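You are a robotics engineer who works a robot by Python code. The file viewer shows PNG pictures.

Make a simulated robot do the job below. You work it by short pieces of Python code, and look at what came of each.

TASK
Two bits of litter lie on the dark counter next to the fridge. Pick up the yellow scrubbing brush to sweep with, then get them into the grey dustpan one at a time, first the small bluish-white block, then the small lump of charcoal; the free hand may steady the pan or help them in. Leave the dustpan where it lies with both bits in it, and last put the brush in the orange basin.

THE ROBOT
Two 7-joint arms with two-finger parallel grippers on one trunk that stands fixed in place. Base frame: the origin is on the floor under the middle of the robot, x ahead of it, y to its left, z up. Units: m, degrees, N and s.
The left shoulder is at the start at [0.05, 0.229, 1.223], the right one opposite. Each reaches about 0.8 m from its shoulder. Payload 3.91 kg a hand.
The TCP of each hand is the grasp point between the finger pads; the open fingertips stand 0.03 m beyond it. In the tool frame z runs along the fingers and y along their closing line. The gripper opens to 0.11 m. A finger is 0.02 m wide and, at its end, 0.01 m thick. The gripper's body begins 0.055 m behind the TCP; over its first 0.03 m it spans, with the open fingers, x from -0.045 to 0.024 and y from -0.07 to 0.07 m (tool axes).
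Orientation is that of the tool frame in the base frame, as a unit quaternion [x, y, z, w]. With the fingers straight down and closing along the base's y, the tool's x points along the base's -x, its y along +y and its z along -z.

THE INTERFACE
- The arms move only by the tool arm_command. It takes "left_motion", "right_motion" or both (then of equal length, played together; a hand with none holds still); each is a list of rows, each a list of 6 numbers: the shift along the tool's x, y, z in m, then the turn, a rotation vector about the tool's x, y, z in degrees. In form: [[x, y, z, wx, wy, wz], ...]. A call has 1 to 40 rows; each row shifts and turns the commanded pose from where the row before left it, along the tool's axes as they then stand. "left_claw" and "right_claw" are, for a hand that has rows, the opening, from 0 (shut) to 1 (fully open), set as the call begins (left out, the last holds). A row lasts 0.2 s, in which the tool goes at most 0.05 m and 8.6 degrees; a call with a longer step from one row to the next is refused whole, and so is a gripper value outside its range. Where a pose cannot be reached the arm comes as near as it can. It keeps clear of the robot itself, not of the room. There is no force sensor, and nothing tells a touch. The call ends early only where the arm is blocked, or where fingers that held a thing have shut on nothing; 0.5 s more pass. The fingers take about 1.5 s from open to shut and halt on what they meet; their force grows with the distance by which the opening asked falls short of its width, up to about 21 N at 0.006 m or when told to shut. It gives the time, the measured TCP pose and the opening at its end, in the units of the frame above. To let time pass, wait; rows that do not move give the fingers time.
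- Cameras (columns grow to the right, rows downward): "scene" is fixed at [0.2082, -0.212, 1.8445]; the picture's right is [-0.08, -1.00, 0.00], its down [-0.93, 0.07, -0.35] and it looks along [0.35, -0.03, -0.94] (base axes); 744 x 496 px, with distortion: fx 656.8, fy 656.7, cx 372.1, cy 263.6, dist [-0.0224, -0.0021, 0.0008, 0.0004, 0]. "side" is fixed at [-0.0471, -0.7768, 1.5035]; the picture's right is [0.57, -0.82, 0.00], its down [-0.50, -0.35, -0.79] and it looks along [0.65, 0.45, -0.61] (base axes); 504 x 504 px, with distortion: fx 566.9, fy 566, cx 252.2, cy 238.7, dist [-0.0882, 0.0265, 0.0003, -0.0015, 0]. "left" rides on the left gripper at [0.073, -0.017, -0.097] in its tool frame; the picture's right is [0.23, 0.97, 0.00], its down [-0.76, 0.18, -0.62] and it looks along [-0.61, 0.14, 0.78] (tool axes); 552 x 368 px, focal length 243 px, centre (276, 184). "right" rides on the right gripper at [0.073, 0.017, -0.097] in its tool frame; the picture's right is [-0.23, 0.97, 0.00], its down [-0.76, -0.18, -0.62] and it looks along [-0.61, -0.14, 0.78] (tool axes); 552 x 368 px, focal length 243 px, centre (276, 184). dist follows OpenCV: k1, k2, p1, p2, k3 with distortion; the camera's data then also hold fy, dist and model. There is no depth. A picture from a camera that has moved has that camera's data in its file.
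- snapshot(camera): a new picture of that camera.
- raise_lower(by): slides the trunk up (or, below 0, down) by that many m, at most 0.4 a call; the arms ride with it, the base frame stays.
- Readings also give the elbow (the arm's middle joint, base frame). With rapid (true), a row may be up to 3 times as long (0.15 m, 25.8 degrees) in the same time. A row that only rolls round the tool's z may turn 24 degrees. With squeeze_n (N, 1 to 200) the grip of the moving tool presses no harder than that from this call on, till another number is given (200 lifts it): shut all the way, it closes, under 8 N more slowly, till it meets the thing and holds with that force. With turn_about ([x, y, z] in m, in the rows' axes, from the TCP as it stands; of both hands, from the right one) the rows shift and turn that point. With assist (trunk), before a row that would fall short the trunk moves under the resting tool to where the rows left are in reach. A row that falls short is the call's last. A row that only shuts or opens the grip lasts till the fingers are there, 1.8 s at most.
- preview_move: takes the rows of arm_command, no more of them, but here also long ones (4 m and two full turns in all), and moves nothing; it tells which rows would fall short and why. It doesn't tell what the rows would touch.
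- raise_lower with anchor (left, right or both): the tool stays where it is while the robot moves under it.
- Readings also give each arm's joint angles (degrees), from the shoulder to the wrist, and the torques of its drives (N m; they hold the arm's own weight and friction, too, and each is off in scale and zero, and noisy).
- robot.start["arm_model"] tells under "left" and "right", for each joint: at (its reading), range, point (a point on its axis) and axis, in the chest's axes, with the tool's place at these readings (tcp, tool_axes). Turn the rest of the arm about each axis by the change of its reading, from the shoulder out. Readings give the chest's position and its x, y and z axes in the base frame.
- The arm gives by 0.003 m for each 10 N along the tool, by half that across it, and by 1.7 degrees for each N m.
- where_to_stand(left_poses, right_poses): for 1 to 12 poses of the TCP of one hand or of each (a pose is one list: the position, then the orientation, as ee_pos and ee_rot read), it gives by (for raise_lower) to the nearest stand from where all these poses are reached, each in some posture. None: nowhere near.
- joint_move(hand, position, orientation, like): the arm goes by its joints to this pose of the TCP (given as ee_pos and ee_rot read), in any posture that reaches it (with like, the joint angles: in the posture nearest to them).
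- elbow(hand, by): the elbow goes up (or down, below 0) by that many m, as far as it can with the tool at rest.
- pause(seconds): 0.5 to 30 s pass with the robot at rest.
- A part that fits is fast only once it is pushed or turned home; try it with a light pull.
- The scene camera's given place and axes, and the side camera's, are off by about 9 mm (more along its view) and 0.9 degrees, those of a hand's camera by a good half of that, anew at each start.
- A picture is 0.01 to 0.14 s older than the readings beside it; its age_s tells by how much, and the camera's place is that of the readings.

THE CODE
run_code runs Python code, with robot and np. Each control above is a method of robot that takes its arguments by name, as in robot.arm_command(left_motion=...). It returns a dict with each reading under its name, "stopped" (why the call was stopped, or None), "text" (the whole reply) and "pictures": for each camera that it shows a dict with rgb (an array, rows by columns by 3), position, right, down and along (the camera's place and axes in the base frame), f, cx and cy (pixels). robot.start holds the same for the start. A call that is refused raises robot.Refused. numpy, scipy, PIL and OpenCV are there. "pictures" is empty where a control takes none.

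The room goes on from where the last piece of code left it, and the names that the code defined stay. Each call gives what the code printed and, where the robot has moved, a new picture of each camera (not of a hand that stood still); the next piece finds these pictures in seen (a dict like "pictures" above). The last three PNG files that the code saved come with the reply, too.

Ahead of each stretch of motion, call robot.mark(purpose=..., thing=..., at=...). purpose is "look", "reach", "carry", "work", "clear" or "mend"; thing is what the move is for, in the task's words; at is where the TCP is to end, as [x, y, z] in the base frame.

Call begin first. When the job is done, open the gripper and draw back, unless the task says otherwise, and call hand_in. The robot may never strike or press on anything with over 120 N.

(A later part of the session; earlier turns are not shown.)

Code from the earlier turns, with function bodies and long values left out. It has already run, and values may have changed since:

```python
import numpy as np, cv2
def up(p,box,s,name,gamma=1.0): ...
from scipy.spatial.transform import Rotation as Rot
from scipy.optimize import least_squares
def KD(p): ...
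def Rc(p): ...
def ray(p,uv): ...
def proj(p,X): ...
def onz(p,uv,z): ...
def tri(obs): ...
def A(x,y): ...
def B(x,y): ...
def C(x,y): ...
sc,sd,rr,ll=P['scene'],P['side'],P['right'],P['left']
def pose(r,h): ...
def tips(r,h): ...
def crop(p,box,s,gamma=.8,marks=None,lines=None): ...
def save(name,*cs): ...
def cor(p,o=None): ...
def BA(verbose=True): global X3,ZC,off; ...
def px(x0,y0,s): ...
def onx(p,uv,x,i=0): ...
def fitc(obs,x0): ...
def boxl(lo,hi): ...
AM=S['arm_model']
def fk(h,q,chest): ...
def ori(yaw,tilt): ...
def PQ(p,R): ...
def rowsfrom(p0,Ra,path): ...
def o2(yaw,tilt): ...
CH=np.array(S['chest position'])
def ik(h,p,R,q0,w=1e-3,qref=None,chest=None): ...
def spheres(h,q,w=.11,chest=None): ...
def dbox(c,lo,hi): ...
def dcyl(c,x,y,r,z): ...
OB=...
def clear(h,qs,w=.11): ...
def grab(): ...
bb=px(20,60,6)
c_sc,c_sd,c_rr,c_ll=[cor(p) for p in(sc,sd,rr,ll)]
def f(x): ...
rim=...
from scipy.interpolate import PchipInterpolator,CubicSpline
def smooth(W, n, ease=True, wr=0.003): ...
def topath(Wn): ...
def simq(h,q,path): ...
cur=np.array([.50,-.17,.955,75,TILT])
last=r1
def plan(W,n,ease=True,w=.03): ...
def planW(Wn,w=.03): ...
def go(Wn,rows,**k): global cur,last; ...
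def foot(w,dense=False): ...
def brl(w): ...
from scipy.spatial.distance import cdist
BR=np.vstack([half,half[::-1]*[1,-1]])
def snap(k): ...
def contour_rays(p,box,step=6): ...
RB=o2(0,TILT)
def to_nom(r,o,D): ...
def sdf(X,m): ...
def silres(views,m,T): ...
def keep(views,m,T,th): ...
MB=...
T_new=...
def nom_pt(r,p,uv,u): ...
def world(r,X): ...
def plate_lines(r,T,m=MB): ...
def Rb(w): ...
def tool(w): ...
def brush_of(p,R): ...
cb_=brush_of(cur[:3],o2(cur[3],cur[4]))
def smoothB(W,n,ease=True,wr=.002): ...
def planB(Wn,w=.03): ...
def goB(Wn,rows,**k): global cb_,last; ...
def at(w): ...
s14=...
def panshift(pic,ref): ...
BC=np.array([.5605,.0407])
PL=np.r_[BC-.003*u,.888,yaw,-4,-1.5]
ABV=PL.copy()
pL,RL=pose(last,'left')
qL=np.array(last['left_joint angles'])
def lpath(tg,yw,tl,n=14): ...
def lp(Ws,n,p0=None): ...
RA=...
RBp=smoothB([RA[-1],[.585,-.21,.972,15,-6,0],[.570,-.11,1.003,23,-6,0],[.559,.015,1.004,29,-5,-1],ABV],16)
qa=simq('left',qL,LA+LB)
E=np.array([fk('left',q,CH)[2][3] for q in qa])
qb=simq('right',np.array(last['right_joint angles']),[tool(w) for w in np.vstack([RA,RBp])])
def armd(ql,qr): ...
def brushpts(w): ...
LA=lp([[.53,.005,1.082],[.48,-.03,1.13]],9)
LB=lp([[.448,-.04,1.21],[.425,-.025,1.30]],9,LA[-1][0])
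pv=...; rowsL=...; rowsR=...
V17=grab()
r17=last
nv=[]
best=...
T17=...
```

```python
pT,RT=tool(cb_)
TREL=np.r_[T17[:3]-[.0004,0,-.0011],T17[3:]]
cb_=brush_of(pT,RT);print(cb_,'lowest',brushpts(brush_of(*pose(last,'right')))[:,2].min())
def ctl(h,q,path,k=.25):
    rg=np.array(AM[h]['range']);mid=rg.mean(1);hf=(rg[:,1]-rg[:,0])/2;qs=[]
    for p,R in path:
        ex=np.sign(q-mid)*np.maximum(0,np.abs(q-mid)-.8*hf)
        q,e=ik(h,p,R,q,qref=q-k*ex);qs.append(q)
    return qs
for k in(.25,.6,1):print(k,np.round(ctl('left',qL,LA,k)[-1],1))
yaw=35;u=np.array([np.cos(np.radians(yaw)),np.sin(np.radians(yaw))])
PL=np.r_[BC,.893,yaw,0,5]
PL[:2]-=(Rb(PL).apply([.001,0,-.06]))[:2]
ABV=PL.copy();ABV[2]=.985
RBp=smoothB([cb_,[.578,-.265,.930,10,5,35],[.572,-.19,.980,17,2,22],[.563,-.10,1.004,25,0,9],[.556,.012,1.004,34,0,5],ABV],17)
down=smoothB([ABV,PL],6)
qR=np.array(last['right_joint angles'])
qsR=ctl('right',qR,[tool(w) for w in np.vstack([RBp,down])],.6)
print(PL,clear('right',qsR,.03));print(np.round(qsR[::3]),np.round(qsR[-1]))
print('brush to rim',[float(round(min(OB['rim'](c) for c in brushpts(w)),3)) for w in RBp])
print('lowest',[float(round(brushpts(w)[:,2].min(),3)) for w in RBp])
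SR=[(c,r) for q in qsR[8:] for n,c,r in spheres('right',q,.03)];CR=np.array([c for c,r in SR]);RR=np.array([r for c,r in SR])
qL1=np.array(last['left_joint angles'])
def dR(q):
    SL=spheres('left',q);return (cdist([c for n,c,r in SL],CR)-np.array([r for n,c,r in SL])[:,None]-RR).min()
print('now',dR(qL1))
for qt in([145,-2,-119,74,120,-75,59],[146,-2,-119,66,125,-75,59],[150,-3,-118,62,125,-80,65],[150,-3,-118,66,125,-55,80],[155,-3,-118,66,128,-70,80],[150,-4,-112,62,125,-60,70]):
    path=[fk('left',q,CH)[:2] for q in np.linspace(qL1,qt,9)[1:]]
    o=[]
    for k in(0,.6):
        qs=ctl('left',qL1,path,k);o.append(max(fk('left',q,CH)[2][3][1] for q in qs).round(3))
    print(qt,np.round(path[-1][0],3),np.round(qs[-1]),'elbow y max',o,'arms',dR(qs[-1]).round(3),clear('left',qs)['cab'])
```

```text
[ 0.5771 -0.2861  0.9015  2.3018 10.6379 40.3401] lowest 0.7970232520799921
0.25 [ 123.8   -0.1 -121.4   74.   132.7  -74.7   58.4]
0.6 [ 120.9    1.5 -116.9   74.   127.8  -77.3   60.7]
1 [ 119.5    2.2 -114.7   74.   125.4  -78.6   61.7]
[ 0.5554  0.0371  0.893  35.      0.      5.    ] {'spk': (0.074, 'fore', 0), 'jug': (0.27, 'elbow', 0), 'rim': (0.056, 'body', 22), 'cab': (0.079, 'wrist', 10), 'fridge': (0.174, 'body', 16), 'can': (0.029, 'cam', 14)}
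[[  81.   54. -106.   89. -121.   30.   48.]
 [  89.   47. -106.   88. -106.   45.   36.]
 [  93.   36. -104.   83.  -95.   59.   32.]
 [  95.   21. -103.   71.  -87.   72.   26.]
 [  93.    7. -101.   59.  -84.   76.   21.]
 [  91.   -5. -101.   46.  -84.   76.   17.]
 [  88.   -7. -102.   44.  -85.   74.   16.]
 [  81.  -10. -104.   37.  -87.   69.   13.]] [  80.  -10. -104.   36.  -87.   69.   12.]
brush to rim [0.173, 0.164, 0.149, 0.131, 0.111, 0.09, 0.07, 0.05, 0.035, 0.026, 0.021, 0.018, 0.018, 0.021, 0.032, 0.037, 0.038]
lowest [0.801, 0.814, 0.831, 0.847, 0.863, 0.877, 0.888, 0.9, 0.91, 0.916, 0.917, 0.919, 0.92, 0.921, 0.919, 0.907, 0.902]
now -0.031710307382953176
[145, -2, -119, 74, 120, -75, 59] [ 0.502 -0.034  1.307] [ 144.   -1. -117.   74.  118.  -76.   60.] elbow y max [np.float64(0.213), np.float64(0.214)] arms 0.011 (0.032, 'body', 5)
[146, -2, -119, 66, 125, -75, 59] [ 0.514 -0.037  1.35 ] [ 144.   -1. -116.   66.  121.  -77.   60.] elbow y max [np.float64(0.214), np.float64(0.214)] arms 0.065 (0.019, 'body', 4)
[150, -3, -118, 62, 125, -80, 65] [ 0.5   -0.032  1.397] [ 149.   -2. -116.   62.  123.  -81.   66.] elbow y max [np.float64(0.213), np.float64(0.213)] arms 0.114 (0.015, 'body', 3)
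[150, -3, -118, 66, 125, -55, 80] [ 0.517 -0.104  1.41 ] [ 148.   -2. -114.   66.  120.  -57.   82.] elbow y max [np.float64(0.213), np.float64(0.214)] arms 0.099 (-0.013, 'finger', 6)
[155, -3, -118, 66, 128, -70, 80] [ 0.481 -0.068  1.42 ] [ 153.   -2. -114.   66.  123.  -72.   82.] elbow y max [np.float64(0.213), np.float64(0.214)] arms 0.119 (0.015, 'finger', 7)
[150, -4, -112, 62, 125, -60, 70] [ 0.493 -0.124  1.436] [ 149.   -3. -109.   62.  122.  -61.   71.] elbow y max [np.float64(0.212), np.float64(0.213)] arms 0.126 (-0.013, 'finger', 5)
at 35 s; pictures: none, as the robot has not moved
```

```python
print('can front',onz(c_ll,(272,158),ZC),onz(c_sc,(211,170),ZC))
yaw=55
PL=np.r_[BC,.893,yaw,0,5]
PL[:2]-=(Rb(PL).apply([.001,0,-.06]))[:2]
ABV=PL.copy();ABV[2]=.985
R1=np.array([[.577,-.284,.903,3,10,38],[.576,-.278,.907,6,8,33],[.575,-.270,.912,9.5,6,28],[.574,-.265,.916,11,5,26]])
RBp=smoothB([R1[-1],[.570,-.215,.970,22,2,18],[.563,-.115,1.006,36,0,9],[.558,.012,1.004,53,0,5],ABV],16)
down=smoothB([ABV,PL],6)
qsR=ctl('right',qR,[tool(w) for w in np.vstack([R1,RBp,down])],.3)
print(PL,clear('right',qsR,.03));print(np.round(qsR[::4]),np.round(qsR[-1]))
print('brush to rim',[float(round(min(OB['rim'](c) for c in brushpts(w)),3)) for w in RBp])
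print('lowest',[float(round(brushpts(w)[:,2].min(),3)) for w in np.vstack([R1,RBp,down])])
SR=[(c,r) for q in qsR[10:] for n,c,r in spheres('right',q,.03)];CR=np.array([c for c,r in SR]);RR=np.array([r for c,r in SR])
for qm,qt in(([135,-1.5,-119,76,128,-82,64],[151,-3,-118,66,127,-90,68]),([135,-1.5,-119,77,128,-84,66],[152,-3,-118,68,128,-96,72]),([136,-1.5,-119,76,128,-80,64],[153,-3,-118,68,128,-88,70])):
    Q=PchipInterpolator([0,.42,1],[qL1,qm,qt])(np.linspace(0,1,12)[1:])
    path=[fk('left',q,CH)[:2] for q in Q]
    o=[]
    for k in(0,.35):
        qs=ctl('left',qL1,path+[path[-1]]*8,k);o.append(float(max(fk('left',q,CH)[2][3][1] for q in qs).round(3)))
    print(qt,np.round(path[-1][0],3),np.round(qs[-1]),'elbow y max',o,'end',fk('left',qs[-1],CH)[2][3],'arms',dR(qs[-1]).round(3),[clear('left',[q])['cab'][0] for q in qs[:11]])
print(fk('left',qL1,CH)[2][3],fk('left',qL1,CH)[0])
```

```text
can front [0.7405 0.0876 0.7973] [0.8141 0.0345 0.7973]
[ 0.5569  0.0356  0.893  55.      0.      5.    ] {'spk': (0.067, 'fore', 2), 'jug': (0.27, 'elbow', 0), 'rim': (0.056, 'body', 25), 'cab': (0.077, 'wrist', 12), 'fridge': (0.169, 'cam', 25), 'can': (0.041, 'cam', 16)}
[[  81.   54. -106.   88. -118.   30.   46.]
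 [  86.   47. -106.   82.  -99.   46.   28.]
 [  93.   36. -104.   79.  -90.   62.   19.]
 [  95.   20. -102.   70.  -84.   72.   12.]
 [  93.    2. -101.   54.  -82.   77.    1.]
 [  89.   -6. -101.   45.  -82.   75.   -4.]
 [  81.  -10. -104.   37.  -85.   69.   -8.]] [  80.  -10. -104.   36.  -85.   69.   -8.]
brush to rim [0.148, 0.136, 0.12, 0.101, 0.081, 0.061, 0.044, 0.034, 0.028, 0.024, 0.021, 0.02, 0.02, 0.03, 0.036, 0.038]
lowest [0.798, 0.803, 0.81, 0.815, 0.821, 0.836, 0.856, 0.872, 0.886, 0.899, 0.91, 0.917, 0.919, 0.92, 0.921, 0.921, 0.921, 0.919, 0.907, 0.902, 0.895, 0.879, 0.856, 0.832, 0.816, 0.81]
[151, -3, -118, 66, 127, -90, 68] [ 0.466 -0.011  1.374] [ 149.   -2. -115.   66.  124.  -92.   69.] elbow y max [0.212, 0.212] end [0.2164 0.2002 1.4832] arms 0.078 [0.039, 0.049, 0.058, 0.061, 0.054, 0.051, 0.053, 0.055, 0.056, 0.057, 0.056]
[152, -3, -118, 68, 128, -96, 72] [0.445 0.004 1.368] [ 152.   -3. -117.   68.  127.  -96.   72.] elbow y max [0.211, 0.212] end [0.2052 0.1965 1.4896] arms 0.069 [0.04, 0.051, 0.061, 0.066, 0.062, 0.057, 0.06, 0.062, 0.064, 0.067, 0.071]
[153, -3, -118, 68, 128, -88, 70] [ 0.457 -0.018  1.377] [ 150.   -2. -113.   68.  123.  -91.   72.] elbow y max [0.212, 0.212] end [0.2115 0.2024 1.4865] arms 0.081 [0.04, 0.05, 0.058, 0.056, 0.048, 0.048, 0.051, 0.055, 0.059, 0.064, 0.064]
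[0.3164 0.2148 1.3819] [ 0.4796 -0.0296  1.1277]
at 35 s; pictures: none, as the robot has not moved
```

```python
b3=px(250,0,3)
for x in(.53,.56,.58): print(x,onx(c_sd,b3(760,14),x),onx(c_sd,b3(760,55),x),onx(c_sc,(700,68),x))
def seat(r,pic):
    o,D,v=contour_rays(pic,(200,25,345,150),4);nvv=[to_nom(r,o,D)]
    return np.percentile(np.abs(silres(nvv,MB,T17)),[50,80])
print('seat before',seat(r17,V17['right']))
Wn,rows,ok=planB(R1)
if ok:
    robot.mark(purpose='carry',thing='yellow scrubbing brush to the orange basin',at=at(PL))
    goB(Wn,rows,right_claw=0,squeeze_n=200)
    print('seat after',seat(last,snap('right')))
```

```text
0.53 [ 0.53   -0.6541  1.3653] [ 0.53   -0.6569  1.3531] [ 0.53   -0.5064  1.3979]
0.56 [ 0.56   -0.6481  1.3581] [ 0.56   -0.6511  1.3454] [ 0.56   -0.5339  1.3563]
0.58 [ 0.58   -0.6441  1.3534] [ 0.58   -0.6472  1.3402] [ 0.58   -0.5522  1.3285]
seat before [0.7784 1.1781]
max step 0.0102 5.8 q end [  85.5   47.2 -106.    82.4 -100.1   44.1   29.5]
{'spk': (0.067, 'fore', 2), 'jug': (0.27, 'elbow', 0), 'rim': (0.149, 'body', 3), 'cab': (0.183, 'wrist', 3), 'fridge': (0.466, 'upper', 3), 'can': (0.253, 'body', 3)}
every row is in reach
stopped None t 36.6 brush [ 0.5734 -0.2658  0.9156 11.1269  5.0041 26.1091] err [-0.0006 -0.0008 -0.0004  0.1269  0.0041  0.1091] w 0.0259
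q [88.1, 46.9, -110.0, 82.8, -98.7, 42.1, 30.2] tq [9.4, -0.25, 9.36, -0.31, -0.24, -0.64, 0.03] elbow [0.2744, -0.4433, 1.2098]
seat after [2.5747 4.4383]
at 37 s; pictures: scene, right, side
```

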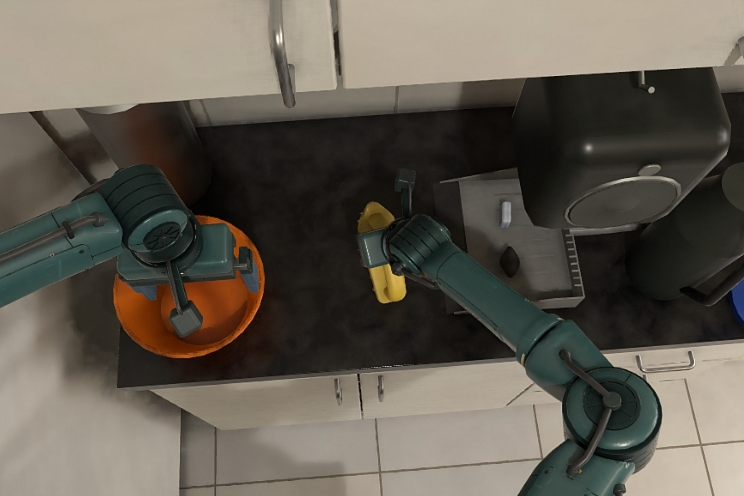

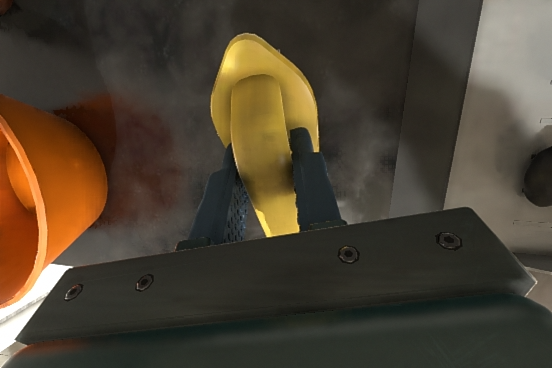

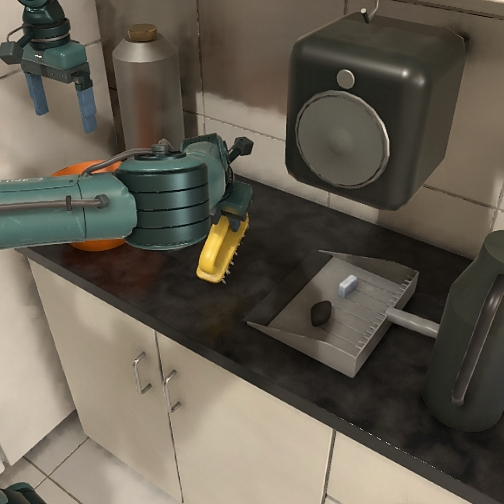

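```python
def fitseat(V,r,T0,boxes):
    nv=[]
    for k,box in boxes.items():
        o,D,v=contour_rays(V[k],box,3)
        if len(D): nv.append(to_nom(r,o,D))
    s=least_squares(lambda T:np.r_[silres(nv,MB,T),T[:3]/[.03,.002,.03]],T0,loss='cauchy',f_scale=3,x_scale=[.003]*3+[.05]*3);T=s.x
    for th in(.004,.002):
        nk=keep(nv,MB,T,th)
        s=least_squares(lambda T:np.r_[silres(nk,MB,T),T[:3]/[.03,.002,.03]],T,loss='soft_l1',x_scale=[.003]*3+[.05]*3);T=s.x
    print('seat',T[:3],np.degrees(T[3:]),np.median(np.abs(s.fun)),[len(v[1]) for v in nk])
    print('TCP in brush frame',Rot.from_rotvec(T[3:]).inv().apply(-T[:3]),'tip',Rot.from_rotvec(T[3:]).inv().apply(RB.apply([0,0,.03])-T[:3]))
    return T
V18=grab();V18['left']=snap('left');r18=last
T18=fitseat(V18,r18,T17,{'side':(185,200,265,295),'right':(200,25,340,230),'scene':(350,190,420,310),'left':(45,25,160,180)})
print('before',Rot.from_rotvec(T17[3:]).inv().apply(-T17[:3]),Rot.from_rotvec(T17[3:]).inv().apply(RB.apply([0,0,.03])-T17[:3]))
print('earlier',Rot.from_rotvec(T_new[3:]).inv().apply(-T_new[:3]),Rot.from_rotvec(T_new[3:]).inv().apply(RB.apply([0,0,.03])-T_new[:3]))
pT,RT=tool(cb_);TREL=np.r_[T18[:3]-[.0004,0,-.0011],T18[3:]];cb_=brush_of(pT,RT)
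print(cb_,'lowest',brushpts(brush_of(*pose(last,'right')))[:,2].min())
save('a.png',crop(V18['left'],(0,20,160,180),5,.7),crop(V18['side'],(170,170,280,340),5,.6))
```

```text
seat [-0.0181  0.001  -0.0261] [  0.5081 -49.3637   0.5857] 0.5710866326976738 [114, 279, 129, 157]
TCP in brush frame [ 0.0315 -0.0011  0.0033] tip [ 0.0277 -0.0015 -0.0265]
before [ 0.0283 -0.0012  0.0044] [ 0.0289 -0.0014 -0.0256]
earlier [ 0.0013  0.0003 -0.0043] [ 0.0213  0.0051 -0.0261]
[ 0.5733 -0.2648  0.9118  9.9488  5.8961 34.5636] lowest 0.8067387401439874
at 37 s; pictures: a.png
```

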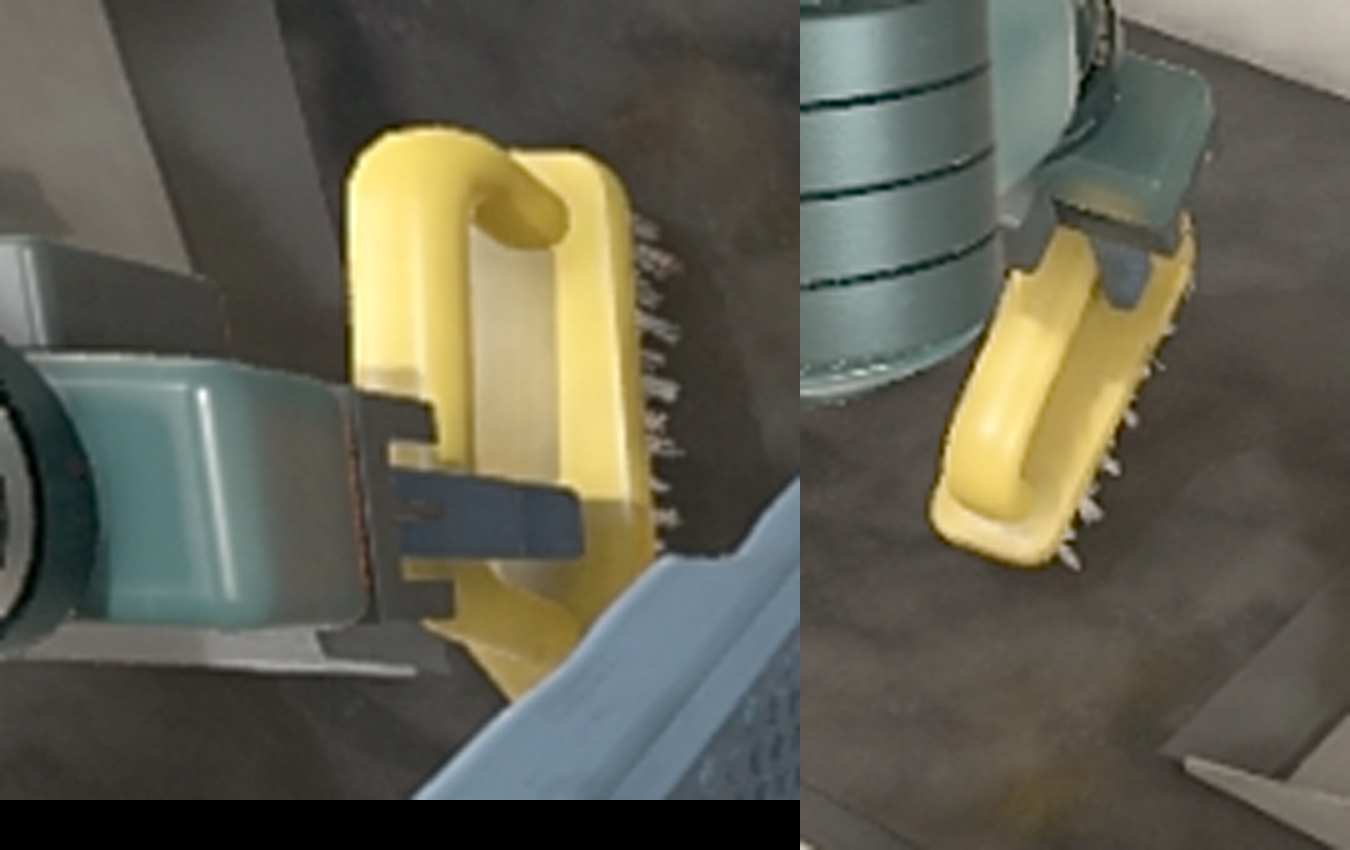

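```python
PV=np.array([.025,0,-.015]);pT,RT=tool(cb_)
pv_w=cb_[:3]+Rb(cb_).apply(PV);pv_t=RT.inv().apply(pv_w-pT);print(pv_w,pv_t)
yw=14;TL2=30;Rf=o2(yw,TL2);u=np.array([np.cos(np.radians(yw)),np.sin(np.radians(yw)),0])
Sx=pv_w-.0424*u-.004*u;Sx[2]=.7980
from scipy.spatial.transform import Slerp
sl=Slerp([0,1],Rot.concatenate([RT,Rf]))
arc=lambda th:Sx+.1123*(np.cos(np.radians(33.2+th))*u+np.sin(np.radians(33.2+th))*np.array([0,0,1.]))
pp=[(pv_w+(arc(34.6)-pv_w)*.45,sl(.6))]+[(arc(t),Rf) for t in(34.6,29,22,15,9,5.5,4)]
path=[(p-R.apply(pv_t),R) for p,R in pp];rows=rowsfrom(pT,RT,path)
qs=simq('right',np.array(last['right_joint angles']),path);print(clear('right',qs,.03),path[-1][0])
pv=robot.preview_move(right_motion=rows);print(pv['text'])
if 'every row is in reach' in pv['text']:
    robot.mark(purpose='mend',thing='set the slipped yellow scrubbing brush flat and grip it anew',at=list(map(float,path[-1][0])))
    go([np.r_[path[-1][0],yw,TL2]],rows)
    save('a.png',crop(snap('left'),(0,20,180,220),4,.7),crop(snap('side'),(170,170,300,340),5,.6))
    go([cur],[[0.]*6],right_claw=.45)
```

```text
[ 0.6017 -0.2583  0.9137] [-0.0037 -0.0013  0.0179]
{'spk': (0.076, 'fore', 0), 'jug': (0.279, 'elbow', 1), 'rim': (0.12, 'body', 7), 'cab': (0.189, 'fore', 0), 'fridge': (0.466, 'upper', 7), 'can': (0.22, 'body', 7)} [ 0.6382 -0.2505  0.8832]
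every row is in reach
stopped None t 38.5 pos [ 0.6377 -0.2498  0.8851] err [-0.0005  0.0007  0.0019] [-0.014   0.2172  0.1576] w 0.0259
q [81.7, 36.8, -109.9, 68.4, -101.8, 36.9, 27.7] tq [8.96, 0.43, 6.46, -0.05, -0.25, -0.44, 0.13] elbow [0.3054, -0.4006, 1.1755] chest [-0.0002, 0.0001, 1.2228]
stopped None t 39.3 pos [ 0.6366 -0.2501  0.8827] err [-0.0016  0.0004 -0.0005] [-0.014   0.2172  0.1576] w 0.0499
q [81.5, 36.7, -109.9, 68.0, -101.8, 36.7, 27.5] tq [10.05, 0.2, 7.53, -0.37, -0.39, -0.51, 0.08] elbow [0.3064, -0.3963, 1.1776] chest [-0.0002, 0.0, 1.2228]
at 39 s; pictures: scene, right, side, a.png
```

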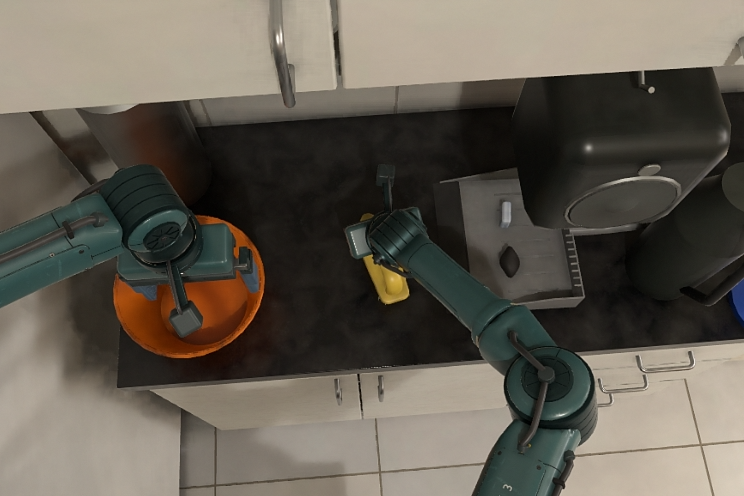

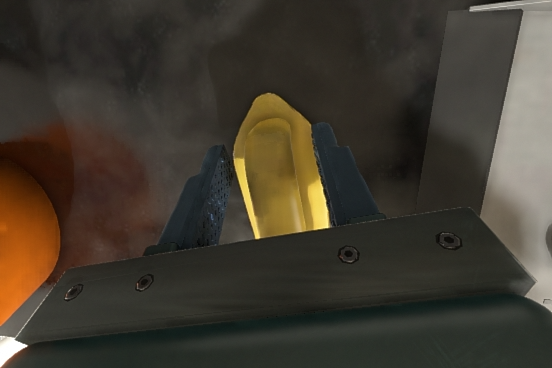

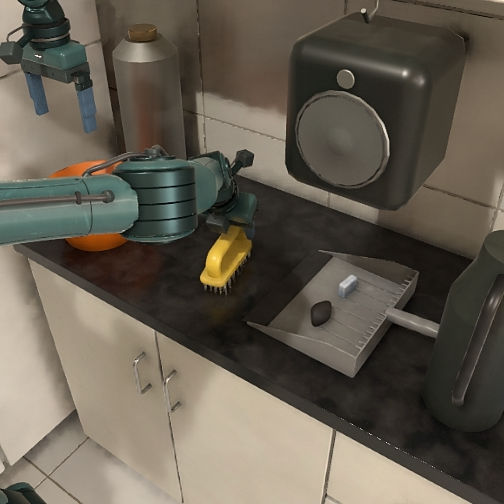

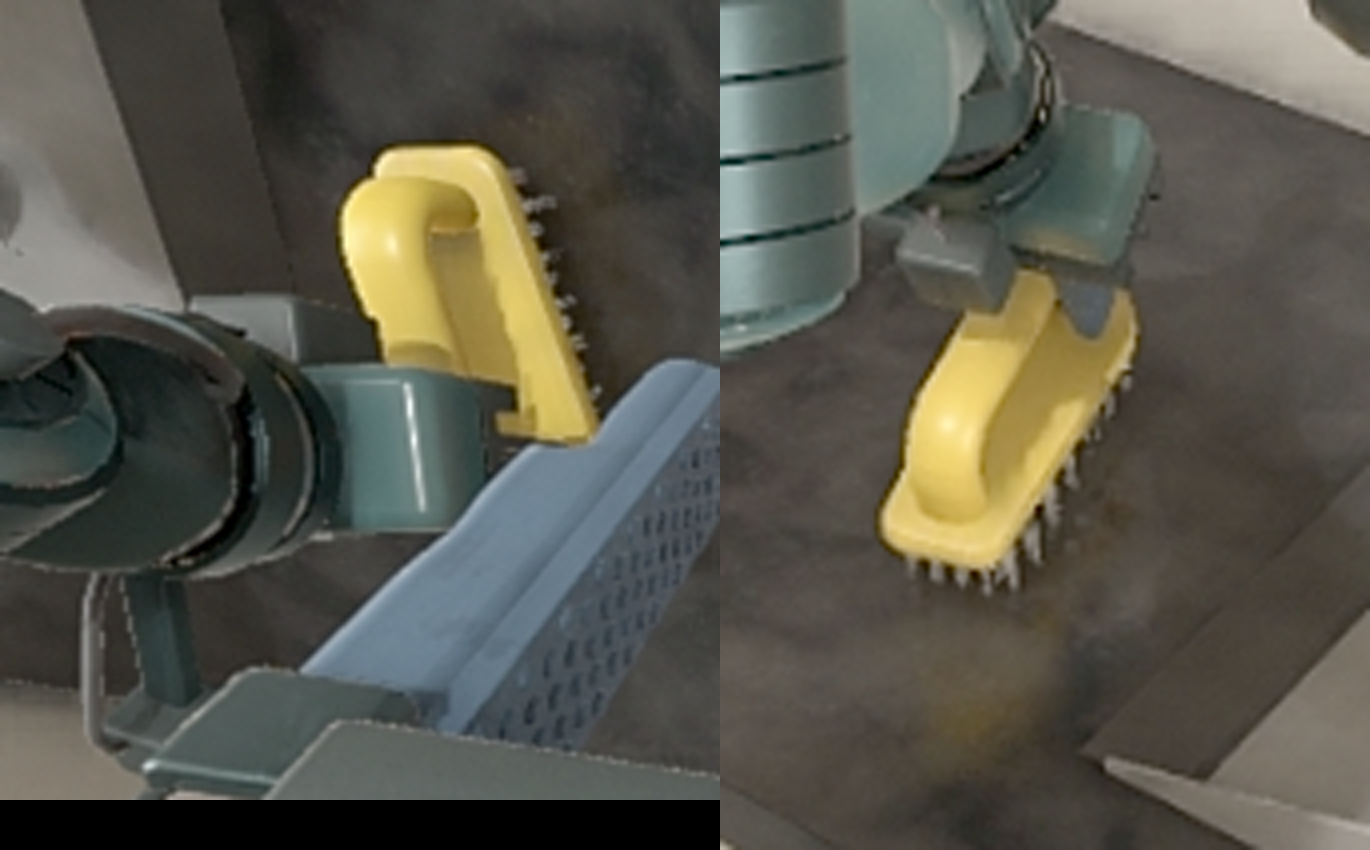

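```python
V19=grab();V19['left']=snap('left');r19=last
T19=fitseat(V19,r19,np.r_[-.025,0,-.015,0,np.radians(-12),0],{'side':(190,210,265,300),'right':(215,80,340,230),'scene':(350,200,420,310),'left':(70,40,165,150)})
TREL=T19.copy();BW=brush_of(*pose(r19,'right'));print('brush on counter',BW)
u=np.array([np.cos(np.radians(BW[3])),np.sin(np.radians(BW[3]))])
G2=np.r_[BW[:2]-.003*u,.876,BW[3]-.5,TL2];print(G2)
if abs(BW[4])<3 and abs(BW[5])<3 and abs(BW[2]-.8738)<.004:
    Wn,rows,ok=plan([G2],3,w=.05)
    if ok:
        robot.mark(purpose='mend',thing='grip the yellow scrubbing brush anew at the middle of its handle',at=list(map(float,G2[:3])))
        go(Wn,rows);go([cur],[[0.]*6],right_claw=0)
```

```text
seat [-0.0279  0.0009 -0.0168] [  0.9528 -13.0777  -0.5143] 0.4576768170889863 [114, 179, 84, 139]
TCP in brush frame [ 0.031  -0.0004  0.0101] tip [ 0.0455 -0.0007 -0.0161]
brush on counter [ 0.6065 -0.2567  0.8721 13.5387  0.9347  0.8587]
[ 0.6036 -0.2574  0.876  13.0387 30.    ]
max step 0.019752891599273053 0.5271390012851294 q end [  81.8   42.4 -111.6   78.4 -111.2   36.2   38.1] min j4 70.67505712021729
{'spk': (0.081, 'fore', 0), 'jug': (0.279, 'elbow', 2), 'rim': (0.118, 'body', 1), 'cab': (0.209, 'fore', 0), 'fridge': (0.466, 'upper', 2), 'can': (0.226, 'body', 0)}
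every row is in reach
stopped None t 40.4 pos [ 0.6036 -0.2552  0.8776] err [0.     0.0022 0.0016] [-0.1061  0.0136 -0.2281] w 0.0499
q [83.1, 42.0, -113.6, 78.8, -111.1, 35.6, 39.6] tq [9.06, -0.51, 7.89, -0.69, -0.24, -0.34, 0.01] elbow [0.2905, -0.4257, 1.1865] chest [-0.0003, 0.0, 1.2223]
stopped None t 41.1 pos [ 0.6036 -0.2556  0.8776] err [0.     0.0018 0.0016] [-0.1061  0.0136 -0.2281] w 0.0255
q [83.1, 42.1, -113.6, 78.8, -111.1, 35.6, 39.5] tq [9.39, -0.28, 7.77, -0.4, -0.27, -0.37, 0.04] elbow [0.2905, -0.4257, 1.1865] chest [-0.0002, 0.0, 1.2223]
at 41 s; pictures: scene, right, side
```

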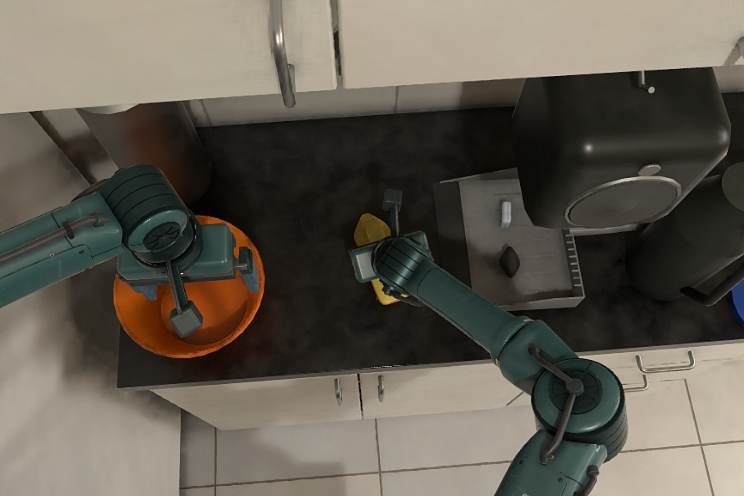

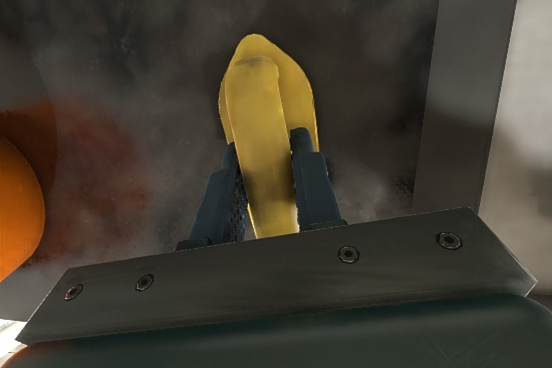

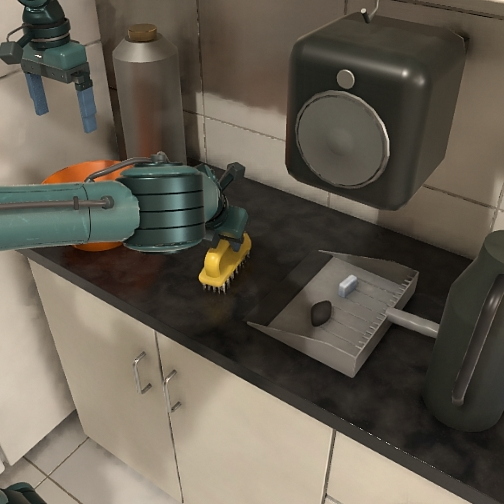

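```python
V20=grab();V20['left']=snap('left');r20=last
T20=fitseat(V20,r20,np.r_[.003,0,-.004,0,np.radians(-12),0],{'side':(190,210,265,300),'right':(205,25,340,230),'scene':(345,200,420,310),'left':(70,40,165,150)})
T17=T20
TREL=np.r_[Rot.from_euler('y',-12,degrees=True).apply([.003,0,-.0038]),0,np.radians(-12),0]
cb_=brush_of(cur[:3],o2(cur[3],cur[4]));print(cb_,brush_of(*pose(last,'right')))
yaw=40;u=np.array([np.cos(np.radians(yaw)),np.sin(np.radians(yaw))])
PL=np.r_[BC-.003*u,.886,yaw,0,0];ABV=PL.copy();ABV[2]=.975
RA=smoothB([cb_,[.604,-.254,.90,14,0,0],[.593,-.222,.958,19,0,0]],6)
RBp=smoothB([RA[-1],[.577,-.13,1.000,28,0,0],[.561,.012,1.000,38.5,0,0],ABV],15)
down=smoothB([ABV,PL],6)
qsR=ctl('right',np.array(last['right_joint angles']),[tool(w) for w in np.vstack([RA,RBp,down])],.3)
print(clear('right',qsR,.05),np.round(qsR[-1]))
print('brush to rim',min(min(OB['rim'](c) for c in brushpts(w)) for w in RBp))
qL1=np.array(last['left_joint angles']);print(qL1,last['left_elbow'])
F=PchipInterpolator([0,.5,1],[qL1,[136,-1.5,-119,76,128,-80,64],[149,-3,-118,69,128,-87,69]])
tA=smoothB([[0,0,0],[.5,0,0]],6)[:,0];tB=smoothB([[.5,0,0],[1,0,0]],7)[:,0]
LA2=[fk('left',q,CH)[:2] for q in F(tA)];LB2=[fk('left',q,CH)[:2] for q in F(tB)]
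qa=ctl('left',qL1,LA2+LB2,.3)
dmin=min(armd(qa[min(i,len(qa)-1)],q) for i,q in enumerate(qsR));print('arms',dmin,clear('left',qa)['cab'],max(fk('left',q,CH)[2][3][1] for q in qa))
rowsL=rowsfrom(*LA[-1],LA2);rowsR=rowsfrom(*tool(cb_),[tool(w) for w in RA])
pv=robot.preview_move(left_motion=rowsL,right_motion=rowsR);print(pv['text'])
if 'every row is in reach' in pv['text'] and dmin>.05:
    robot.mark(purpose='carry',thing='yellow scrubbing brush to the orange basin (left hand makes room)',at=at(PL))
    goB(RA,rowsR,left_motion=rowsL);print(last['left_elbow'],last['left_joint angles'],last['left_ee_pos'])
    st=seat(last,snap('right'));print('seat',st)
    if last['stopped'] is None and last['left_elbow'][1]<.218 and st[0]<2:
        rowsL=rowsfrom(*LA2[-1],LB2)+[[0.]*6]*(len(RBp)-len(LB2));rowsR=rowsfrom(*tool(cb_),[tool(w) for w in RBp])
        pv=robot.preview_move(left_motion=rowsL,right_motion=rowsR);print(pv['text'])
        if 'every row is in reach' in pv['text']:
            goB(RBp,rowsR,left_motion=rowsL);print(last['left_elbow'],last['left_joint angles'],last['left_ee_pos'])
            print('seat',seat(last,snap('right')))
```

```text
seat [ 0.0015  0.0012 -0.0044] [ -0.1144 -12.2302   0.9257] 0.4284825657624184 [108, 261, 88, 88]
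TCP in brush frame [-0.0006 -0.0012  0.0046] tip [ 0.0143 -0.0014 -0.0215]
[ 0.6065 -0.2567  0.8722 13.0387  0.     -0.    ] [ 0.6065 -0.2549  0.8738 12.8106 -0.1004 -0.037 ]
{'spk': (0.085, 'fore', 2), 'jug': (0.28, 'elbow', 0), 'rim': (0.014, 'body', 26), 'cab': (0.123, 'fore', 17), 'fridge': (0.208, 'body', 26), 'can': (0.098, 'cam', 26)} [  83.   11. -111.   75. -111.   41.   39.]
brush to rim 0.02050134122746254
[ 123.6    0.1 -121.    74.3  132.2  -74.7   58.7] [0.3149, 0.2138, 1.3869]
arms 0.08386555358681261 (0.033, 'wrist', 0) 0.2126022971952686
every row is in reach
stopped None t 42.8 brush [ 0.5933 -0.2215  0.9588 18.9282 -0.0595 -0.0498] err [ 0.0003  0.0005  0.0008 -0.0718 -0.0595 -0.0498] w 0.0254
q [92.1, 45.2, -110.5, 89.8, -106.2, 44.8, 34.9] tq [9.21, -0.3, 9.23, -0.35, -0.55, -0.57, 0.09] elbow [0.2813, -0.4392, 1.2232]
[0.2673, 0.2025, 1.4418] [136.7, -1.7, -120.1, 76.8, 129.1, -78.9, 64.0] [0.472, -0.0271, 1.2177]
seat [0.8651 1.2686]
every row is in reach
stopped None t 46.2 brush [ 0.5575  0.0394  0.9754 39.9753  0.1091 -0.1132] err [-0.0007  0.0007  0.0004 -0.0247  0.1091 -0.1132] w 0.0254
q [91.4, 13.7, -106.7, 82.2, -104.3, 48.4, 36.8] tq [10.23, -0.58, 9.08, -0.64, -0.41, -0.56, 0.02] elbow [0.3562, -0.2846, 1.2226]
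[0.2133, 0.1949, 1.4844] [149.7, -2.8, -118.8, 70.3, 128.6, -85.9, 69.3] [0.4636, -0.0208, 1.3417]
seat [11.8273 12.5403]
at 46 s; pictures: scene, right, left, side
```

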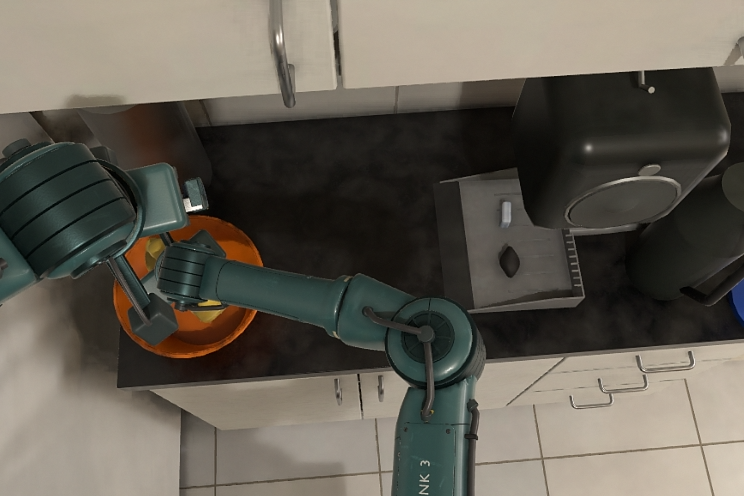

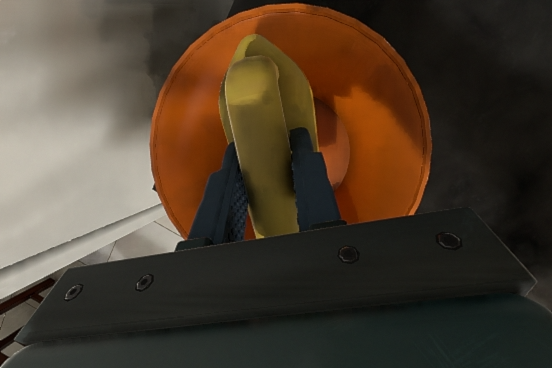

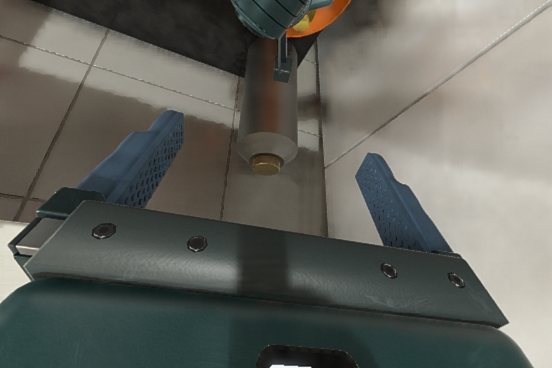

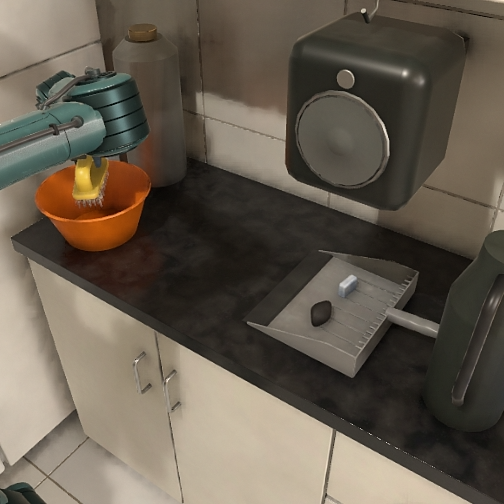

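```python
V21=grab();h=cor(V21['right'])
rimh=[(h,u) for u in[(150,150),(157,98),(185,46),(235,13),(290,3),(360,22),(410,70),(432,140),(424,190),(160,198)]]
print(fitc(rimh+rim,[.56,.04,.9,.115]))
s=least_squares(lambda x:[np.linalg.norm(onz(p,uv,.9006)[:2]-x[:2])-x[2] for p,uv in rimh],[.56,.04,.11]);print('hand cam only',s.x,np.abs(s.fun).max())
a2=px(90,180,5);c2=px(0,0,3)
bot=[(c_sc,a2(*u)) for u in[(357,630),(420,775),(560,824),(720,760),(790,600),(720,460),(590,415),(430,480)]]+[(c_ll,c2(*u)) for u in[(645,110),(690,235),(800,292),(920,232),(964,110)]]+[(c_sd,bb(340,950)),(c_sd,bb(420,915)),(c_sd,bb(520,900)),(h,(350,145))]
print('bottom',fitc(bot,[.55,.05,.8,.07]))
circ=lambda r_,z:np.array([[BC[0]+r_*np.cos(t),BC[1]+r_*np.sin(t),z] for t in np.linspace(0,6.29,50)])
save('a.png',crop(h,(130,0,450,250),3,.7,lines=[circ(.115,.9006),circ(.071,.804)]+plate_lines(last,T20)),crop(cor(V21['side']),(25,130,165,260),3,.7,lines=plate_lines(last,T20)))
```

```text
(array([0.5607, 0.0412, 0.9003, 0.1142]), np.float64(0.0038987771325787735))
hand cam only [0.5607 0.0419 0.1123] 0.0019024950270803698
bottom (array([0.5614, 0.0414, 0.8018, 0.0712]), np.float64(0.0022758048468122516))
at 46 s; pictures: a.png
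```

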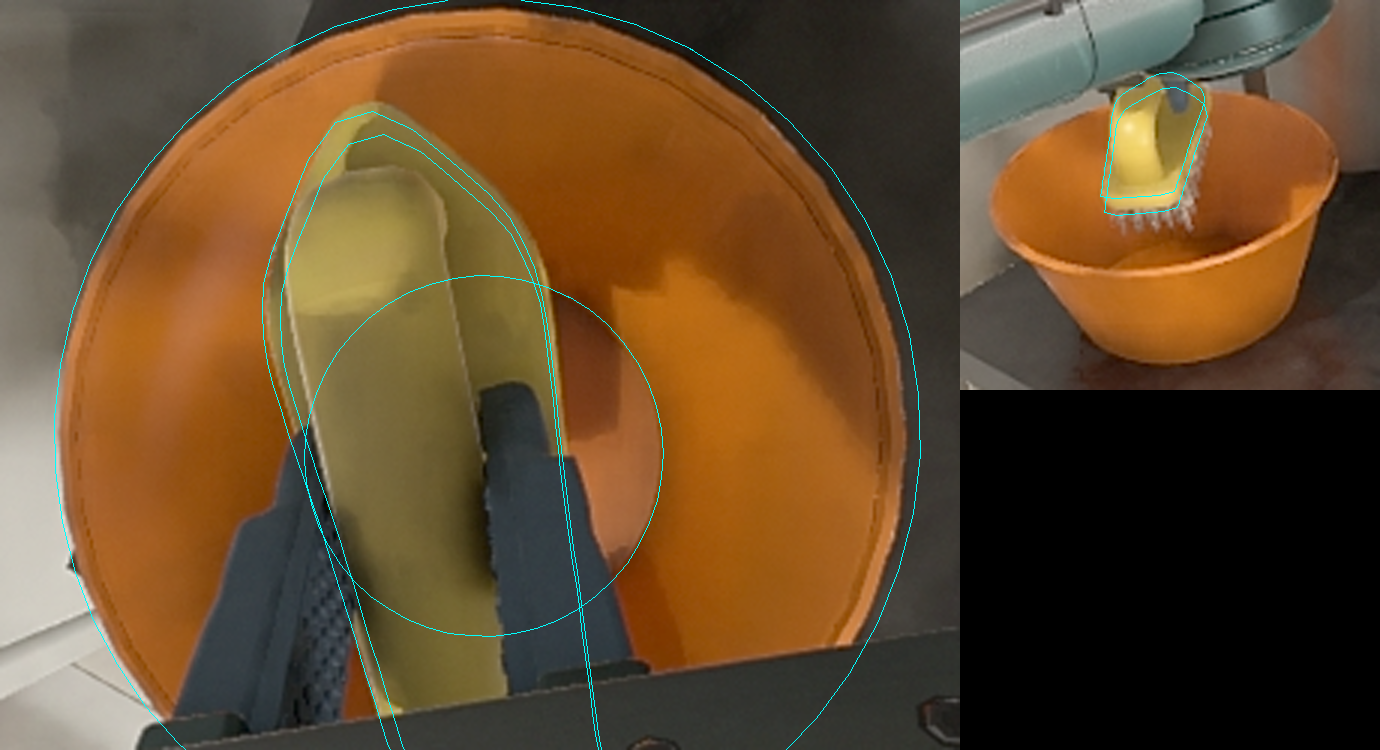

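```python
PL=np.r_[np.array([.561,.0413])-.002*u,.881,yaw,0,0]
Wn,rows,ok=planB(smoothB([cb_,PL],7))
if ok:
    robot.mark(purpose='carry',thing='yellow scrubbing brush into the orange basin',at=at(PL))
    goB(Wn,rows)
    b=brush_of(*pose(last,'right'));pa=snap('right')
    if last['stopped'] is None and b[2]<.892:
        OUT=[.50,-.14,1.02,28,0,0]
        robot.mark(purpose='clear',thing='yellow scrubbing brush in the orange basin',at=at(OUT))
        goB([cb_],[[0.]*6],right_claw=.5)
        save('a.png',crop(pa,(100,0,480,250),2,.7),crop(snap('right'),(100,0,480,250),2,.7))
        Wn,rows,ok=planB(smoothB([cb_,[PL[0]-.008,PL[1]-.007,.935,yaw,0,0],[.535,-.015,.99,37,0,0],OUT],11),w=.055)
        if ok: goB(Wn,rows)
```

```text
max step 0.0191 0.0 q end [  81.8   10.2 -111.1   74.2 -111.7   40.5   38.1]
{'spk': (0.145, 'elbow', 0), 'jug': (0.379, 'elbow', 0), 'rim': (0.012, 'body', 6), 'cab': (0.141, 'fore', 0), 'fridge': (0.207, 'body', 6), 'can': (0.096, 'cam', 5)}
every row is in reach
stopped None t 47.9 brush [ 0.5599  0.0399  0.8912 39.945  -0.1563  0.293 ] err [ 0.0005 -0.0001  0.0102 -0.055  -0.1563  0.293 ] w 0.0254
q [82.8, 10.6, -111.0, 75.1, -111.5, 40.7, 38.5] tq [4.72, -1.92, 2.57, 0.51, 0.23, -0.01, 0.12] elbow [0.354, -0.2681, 1.1793]
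stopped None t 48.8 brush [ 0.5591  0.04    0.8822 39.965   0.0713 -0.0092] err [-0.0004  0.      0.0012 -0.035   0.0713 -0.0092] w 0.0548
q [82.0, 10.2, -111.3, 74.4, -111.7, 40.4, 38.4] tq [10.15, -0.97, 7.78, 0.38, -0.4, -0.35, 0.08] elbow [0.3525, -0.2644, 1.1733]
max step 0.0316 2.2 q end [ 101.2   46.9 -110.1  113.7 -109.7   53.5   46.8]
{'spk': (0.125, 'elbow', 5), 'jug': (0.305, 'elbow', 10), 'rim': (0.018, 'body', 0), 'cab': (0.133, 'wrist', 8), 'fridge': (0.207, 'body', 0), 'can': (0.097, 'cam', 0)}
every row is in reach
stopped None t 51.3 brush [ 0.4982 -0.1401  1.0202 28.0169 -0.1001  0.0813] err [-0.0018 -0.0001  0.0002  0.0169 -0.1001  0.0813] w 0.0548
q [101.3, 47.0, -110.2, 114.0, -110.1, 53.6, 47.1] tq [8.04, -1.8, 8.34, -0.86, -0.37, -0.24, 0.03] elbow [0.2739, -0.4418, 1.2568]
at 51 s; pictures: scene, right, side, a.png
```

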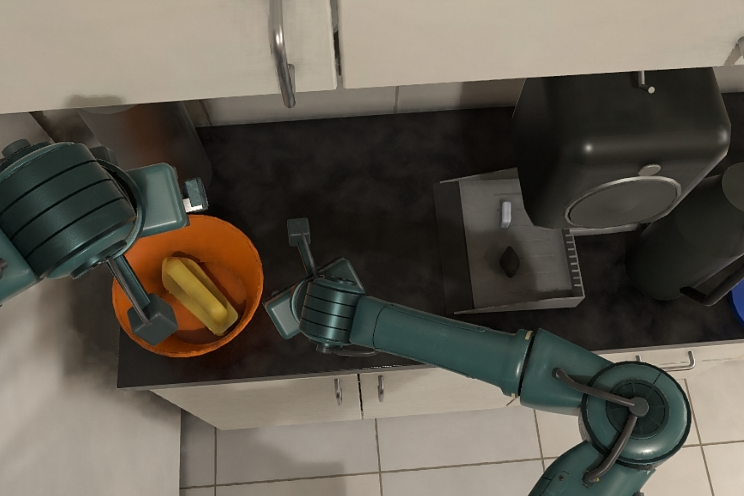

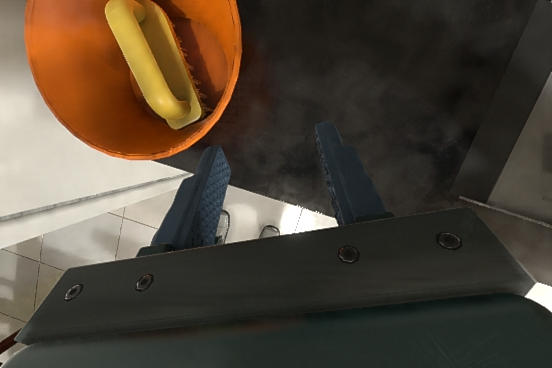

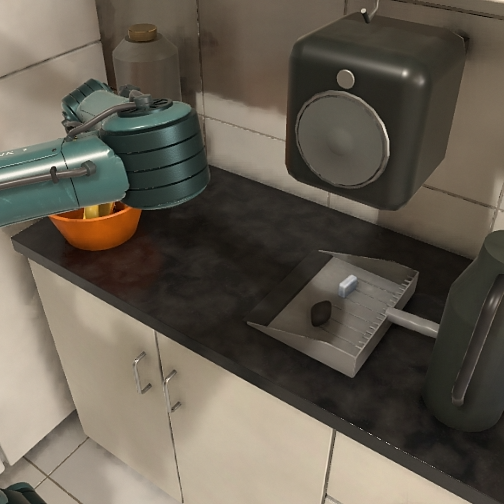

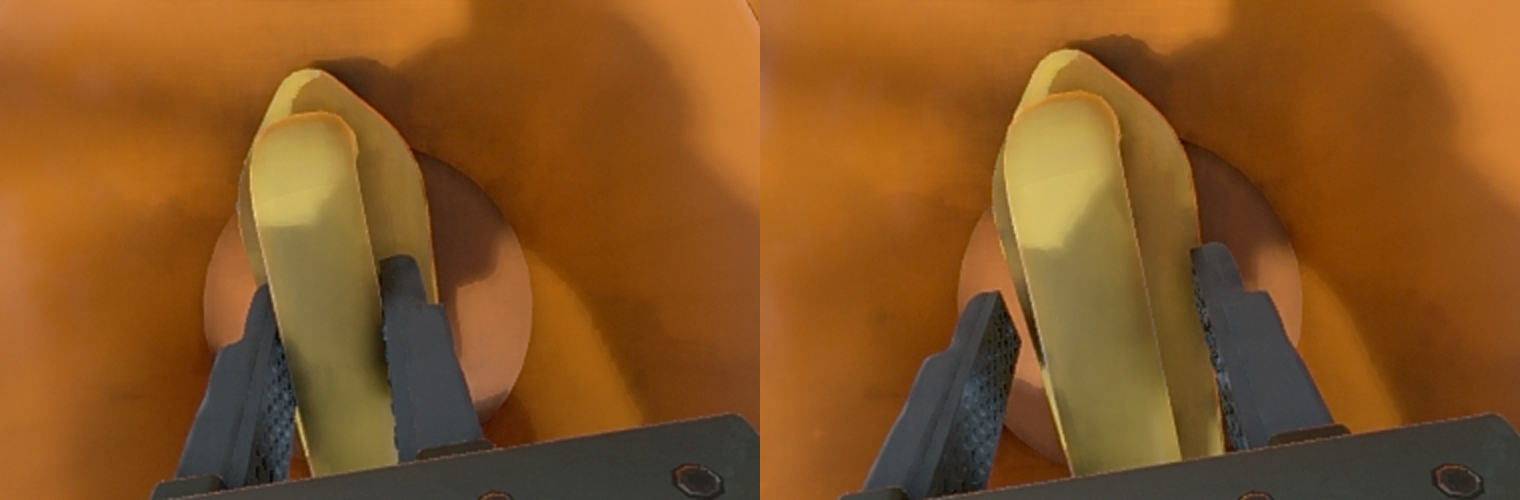

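```python
VF=grab()
print('block',tri([(c_sc,(506,213)),(c_sd,(348,286))])[0],'coal',tri([(c_sc,(509,262)),(c_sd,(321,313))])[0])
print('pan px vs start',panshift(VF['side'],sd),'vs after mend',panshift(VF['side'],s14))
hf=cor(VF['right'])
s=least_squares(lambda x:[np.linalg.norm(onz(hf,uv,.9006)[:2]-x[:2])-x[2] for uv in[(24,25),(38,88),(80,138),(140,160),(200,140),(232,90),(242,40)]],[.56,.04,.11]);print('basin',s.x)
save('a.png',np.vstack([crop(sc,(90,100,744,390),2,.6),crop(VF['scene'],(90,100,744,390),2,.6)]))
```

```text
block [ 0.6772 -0.4767  0.8151] coal [ 0.5886 -0.4691  0.8145]
pan px vs start (array([-5.3333, -1.6667]), 0.8937281370162964) vs after mend (array([0., 0.]), 0.9993058443069458)
basin [0.5623 0.038  0.1123]
at 51 s; pictures: a.png
```

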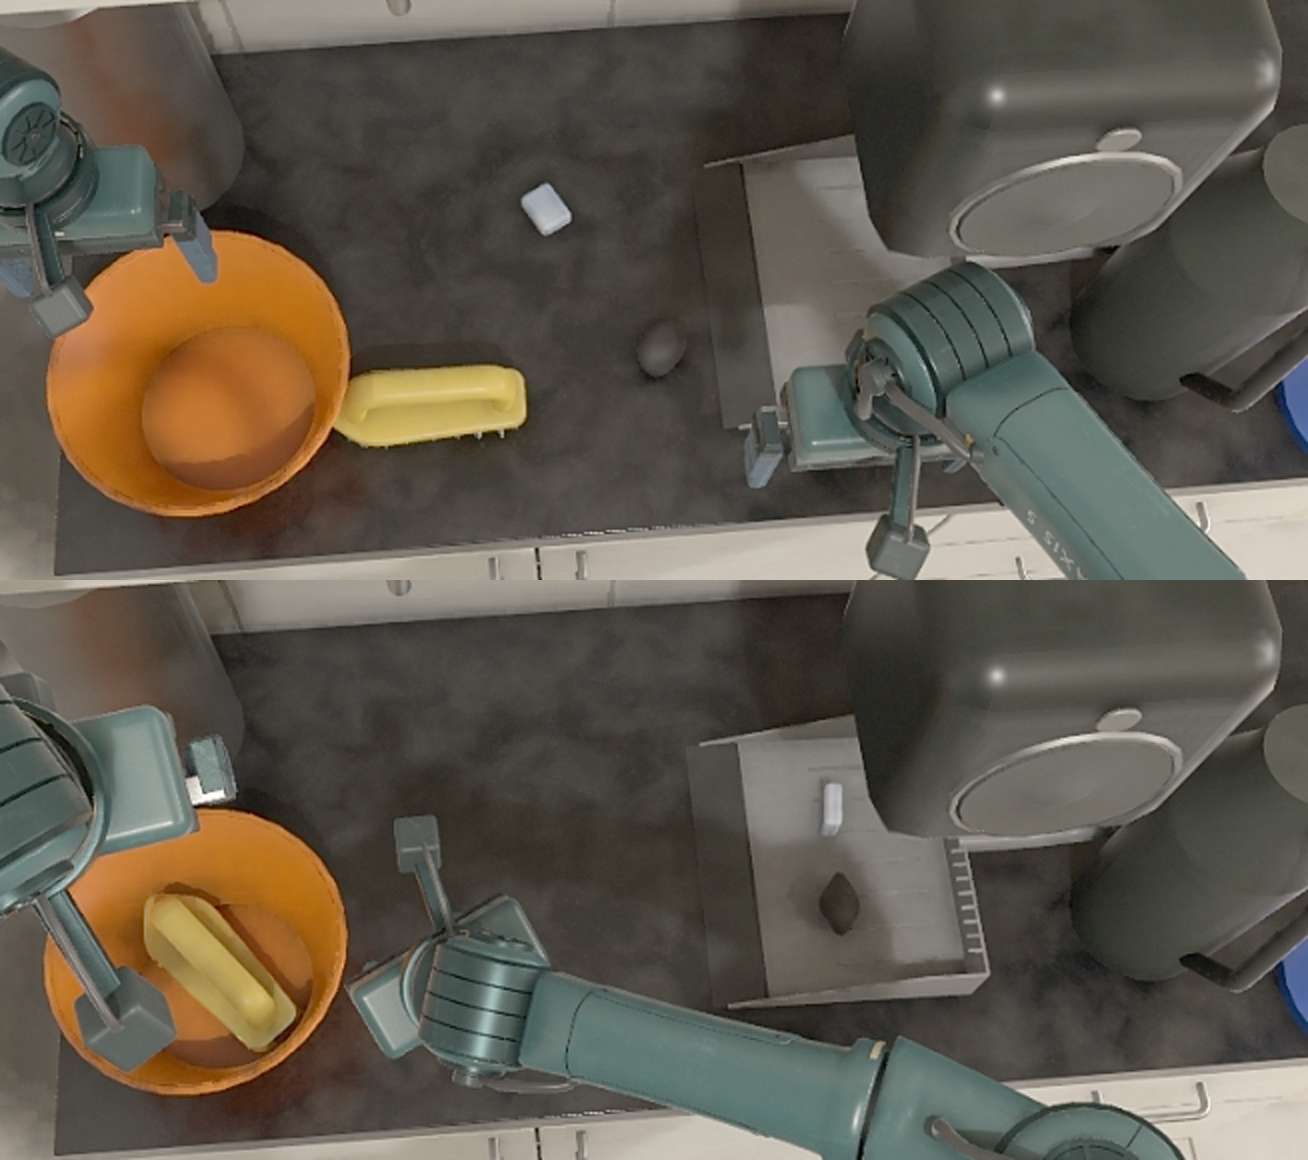

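Request:
hand_in()

```text
Handed in.
```

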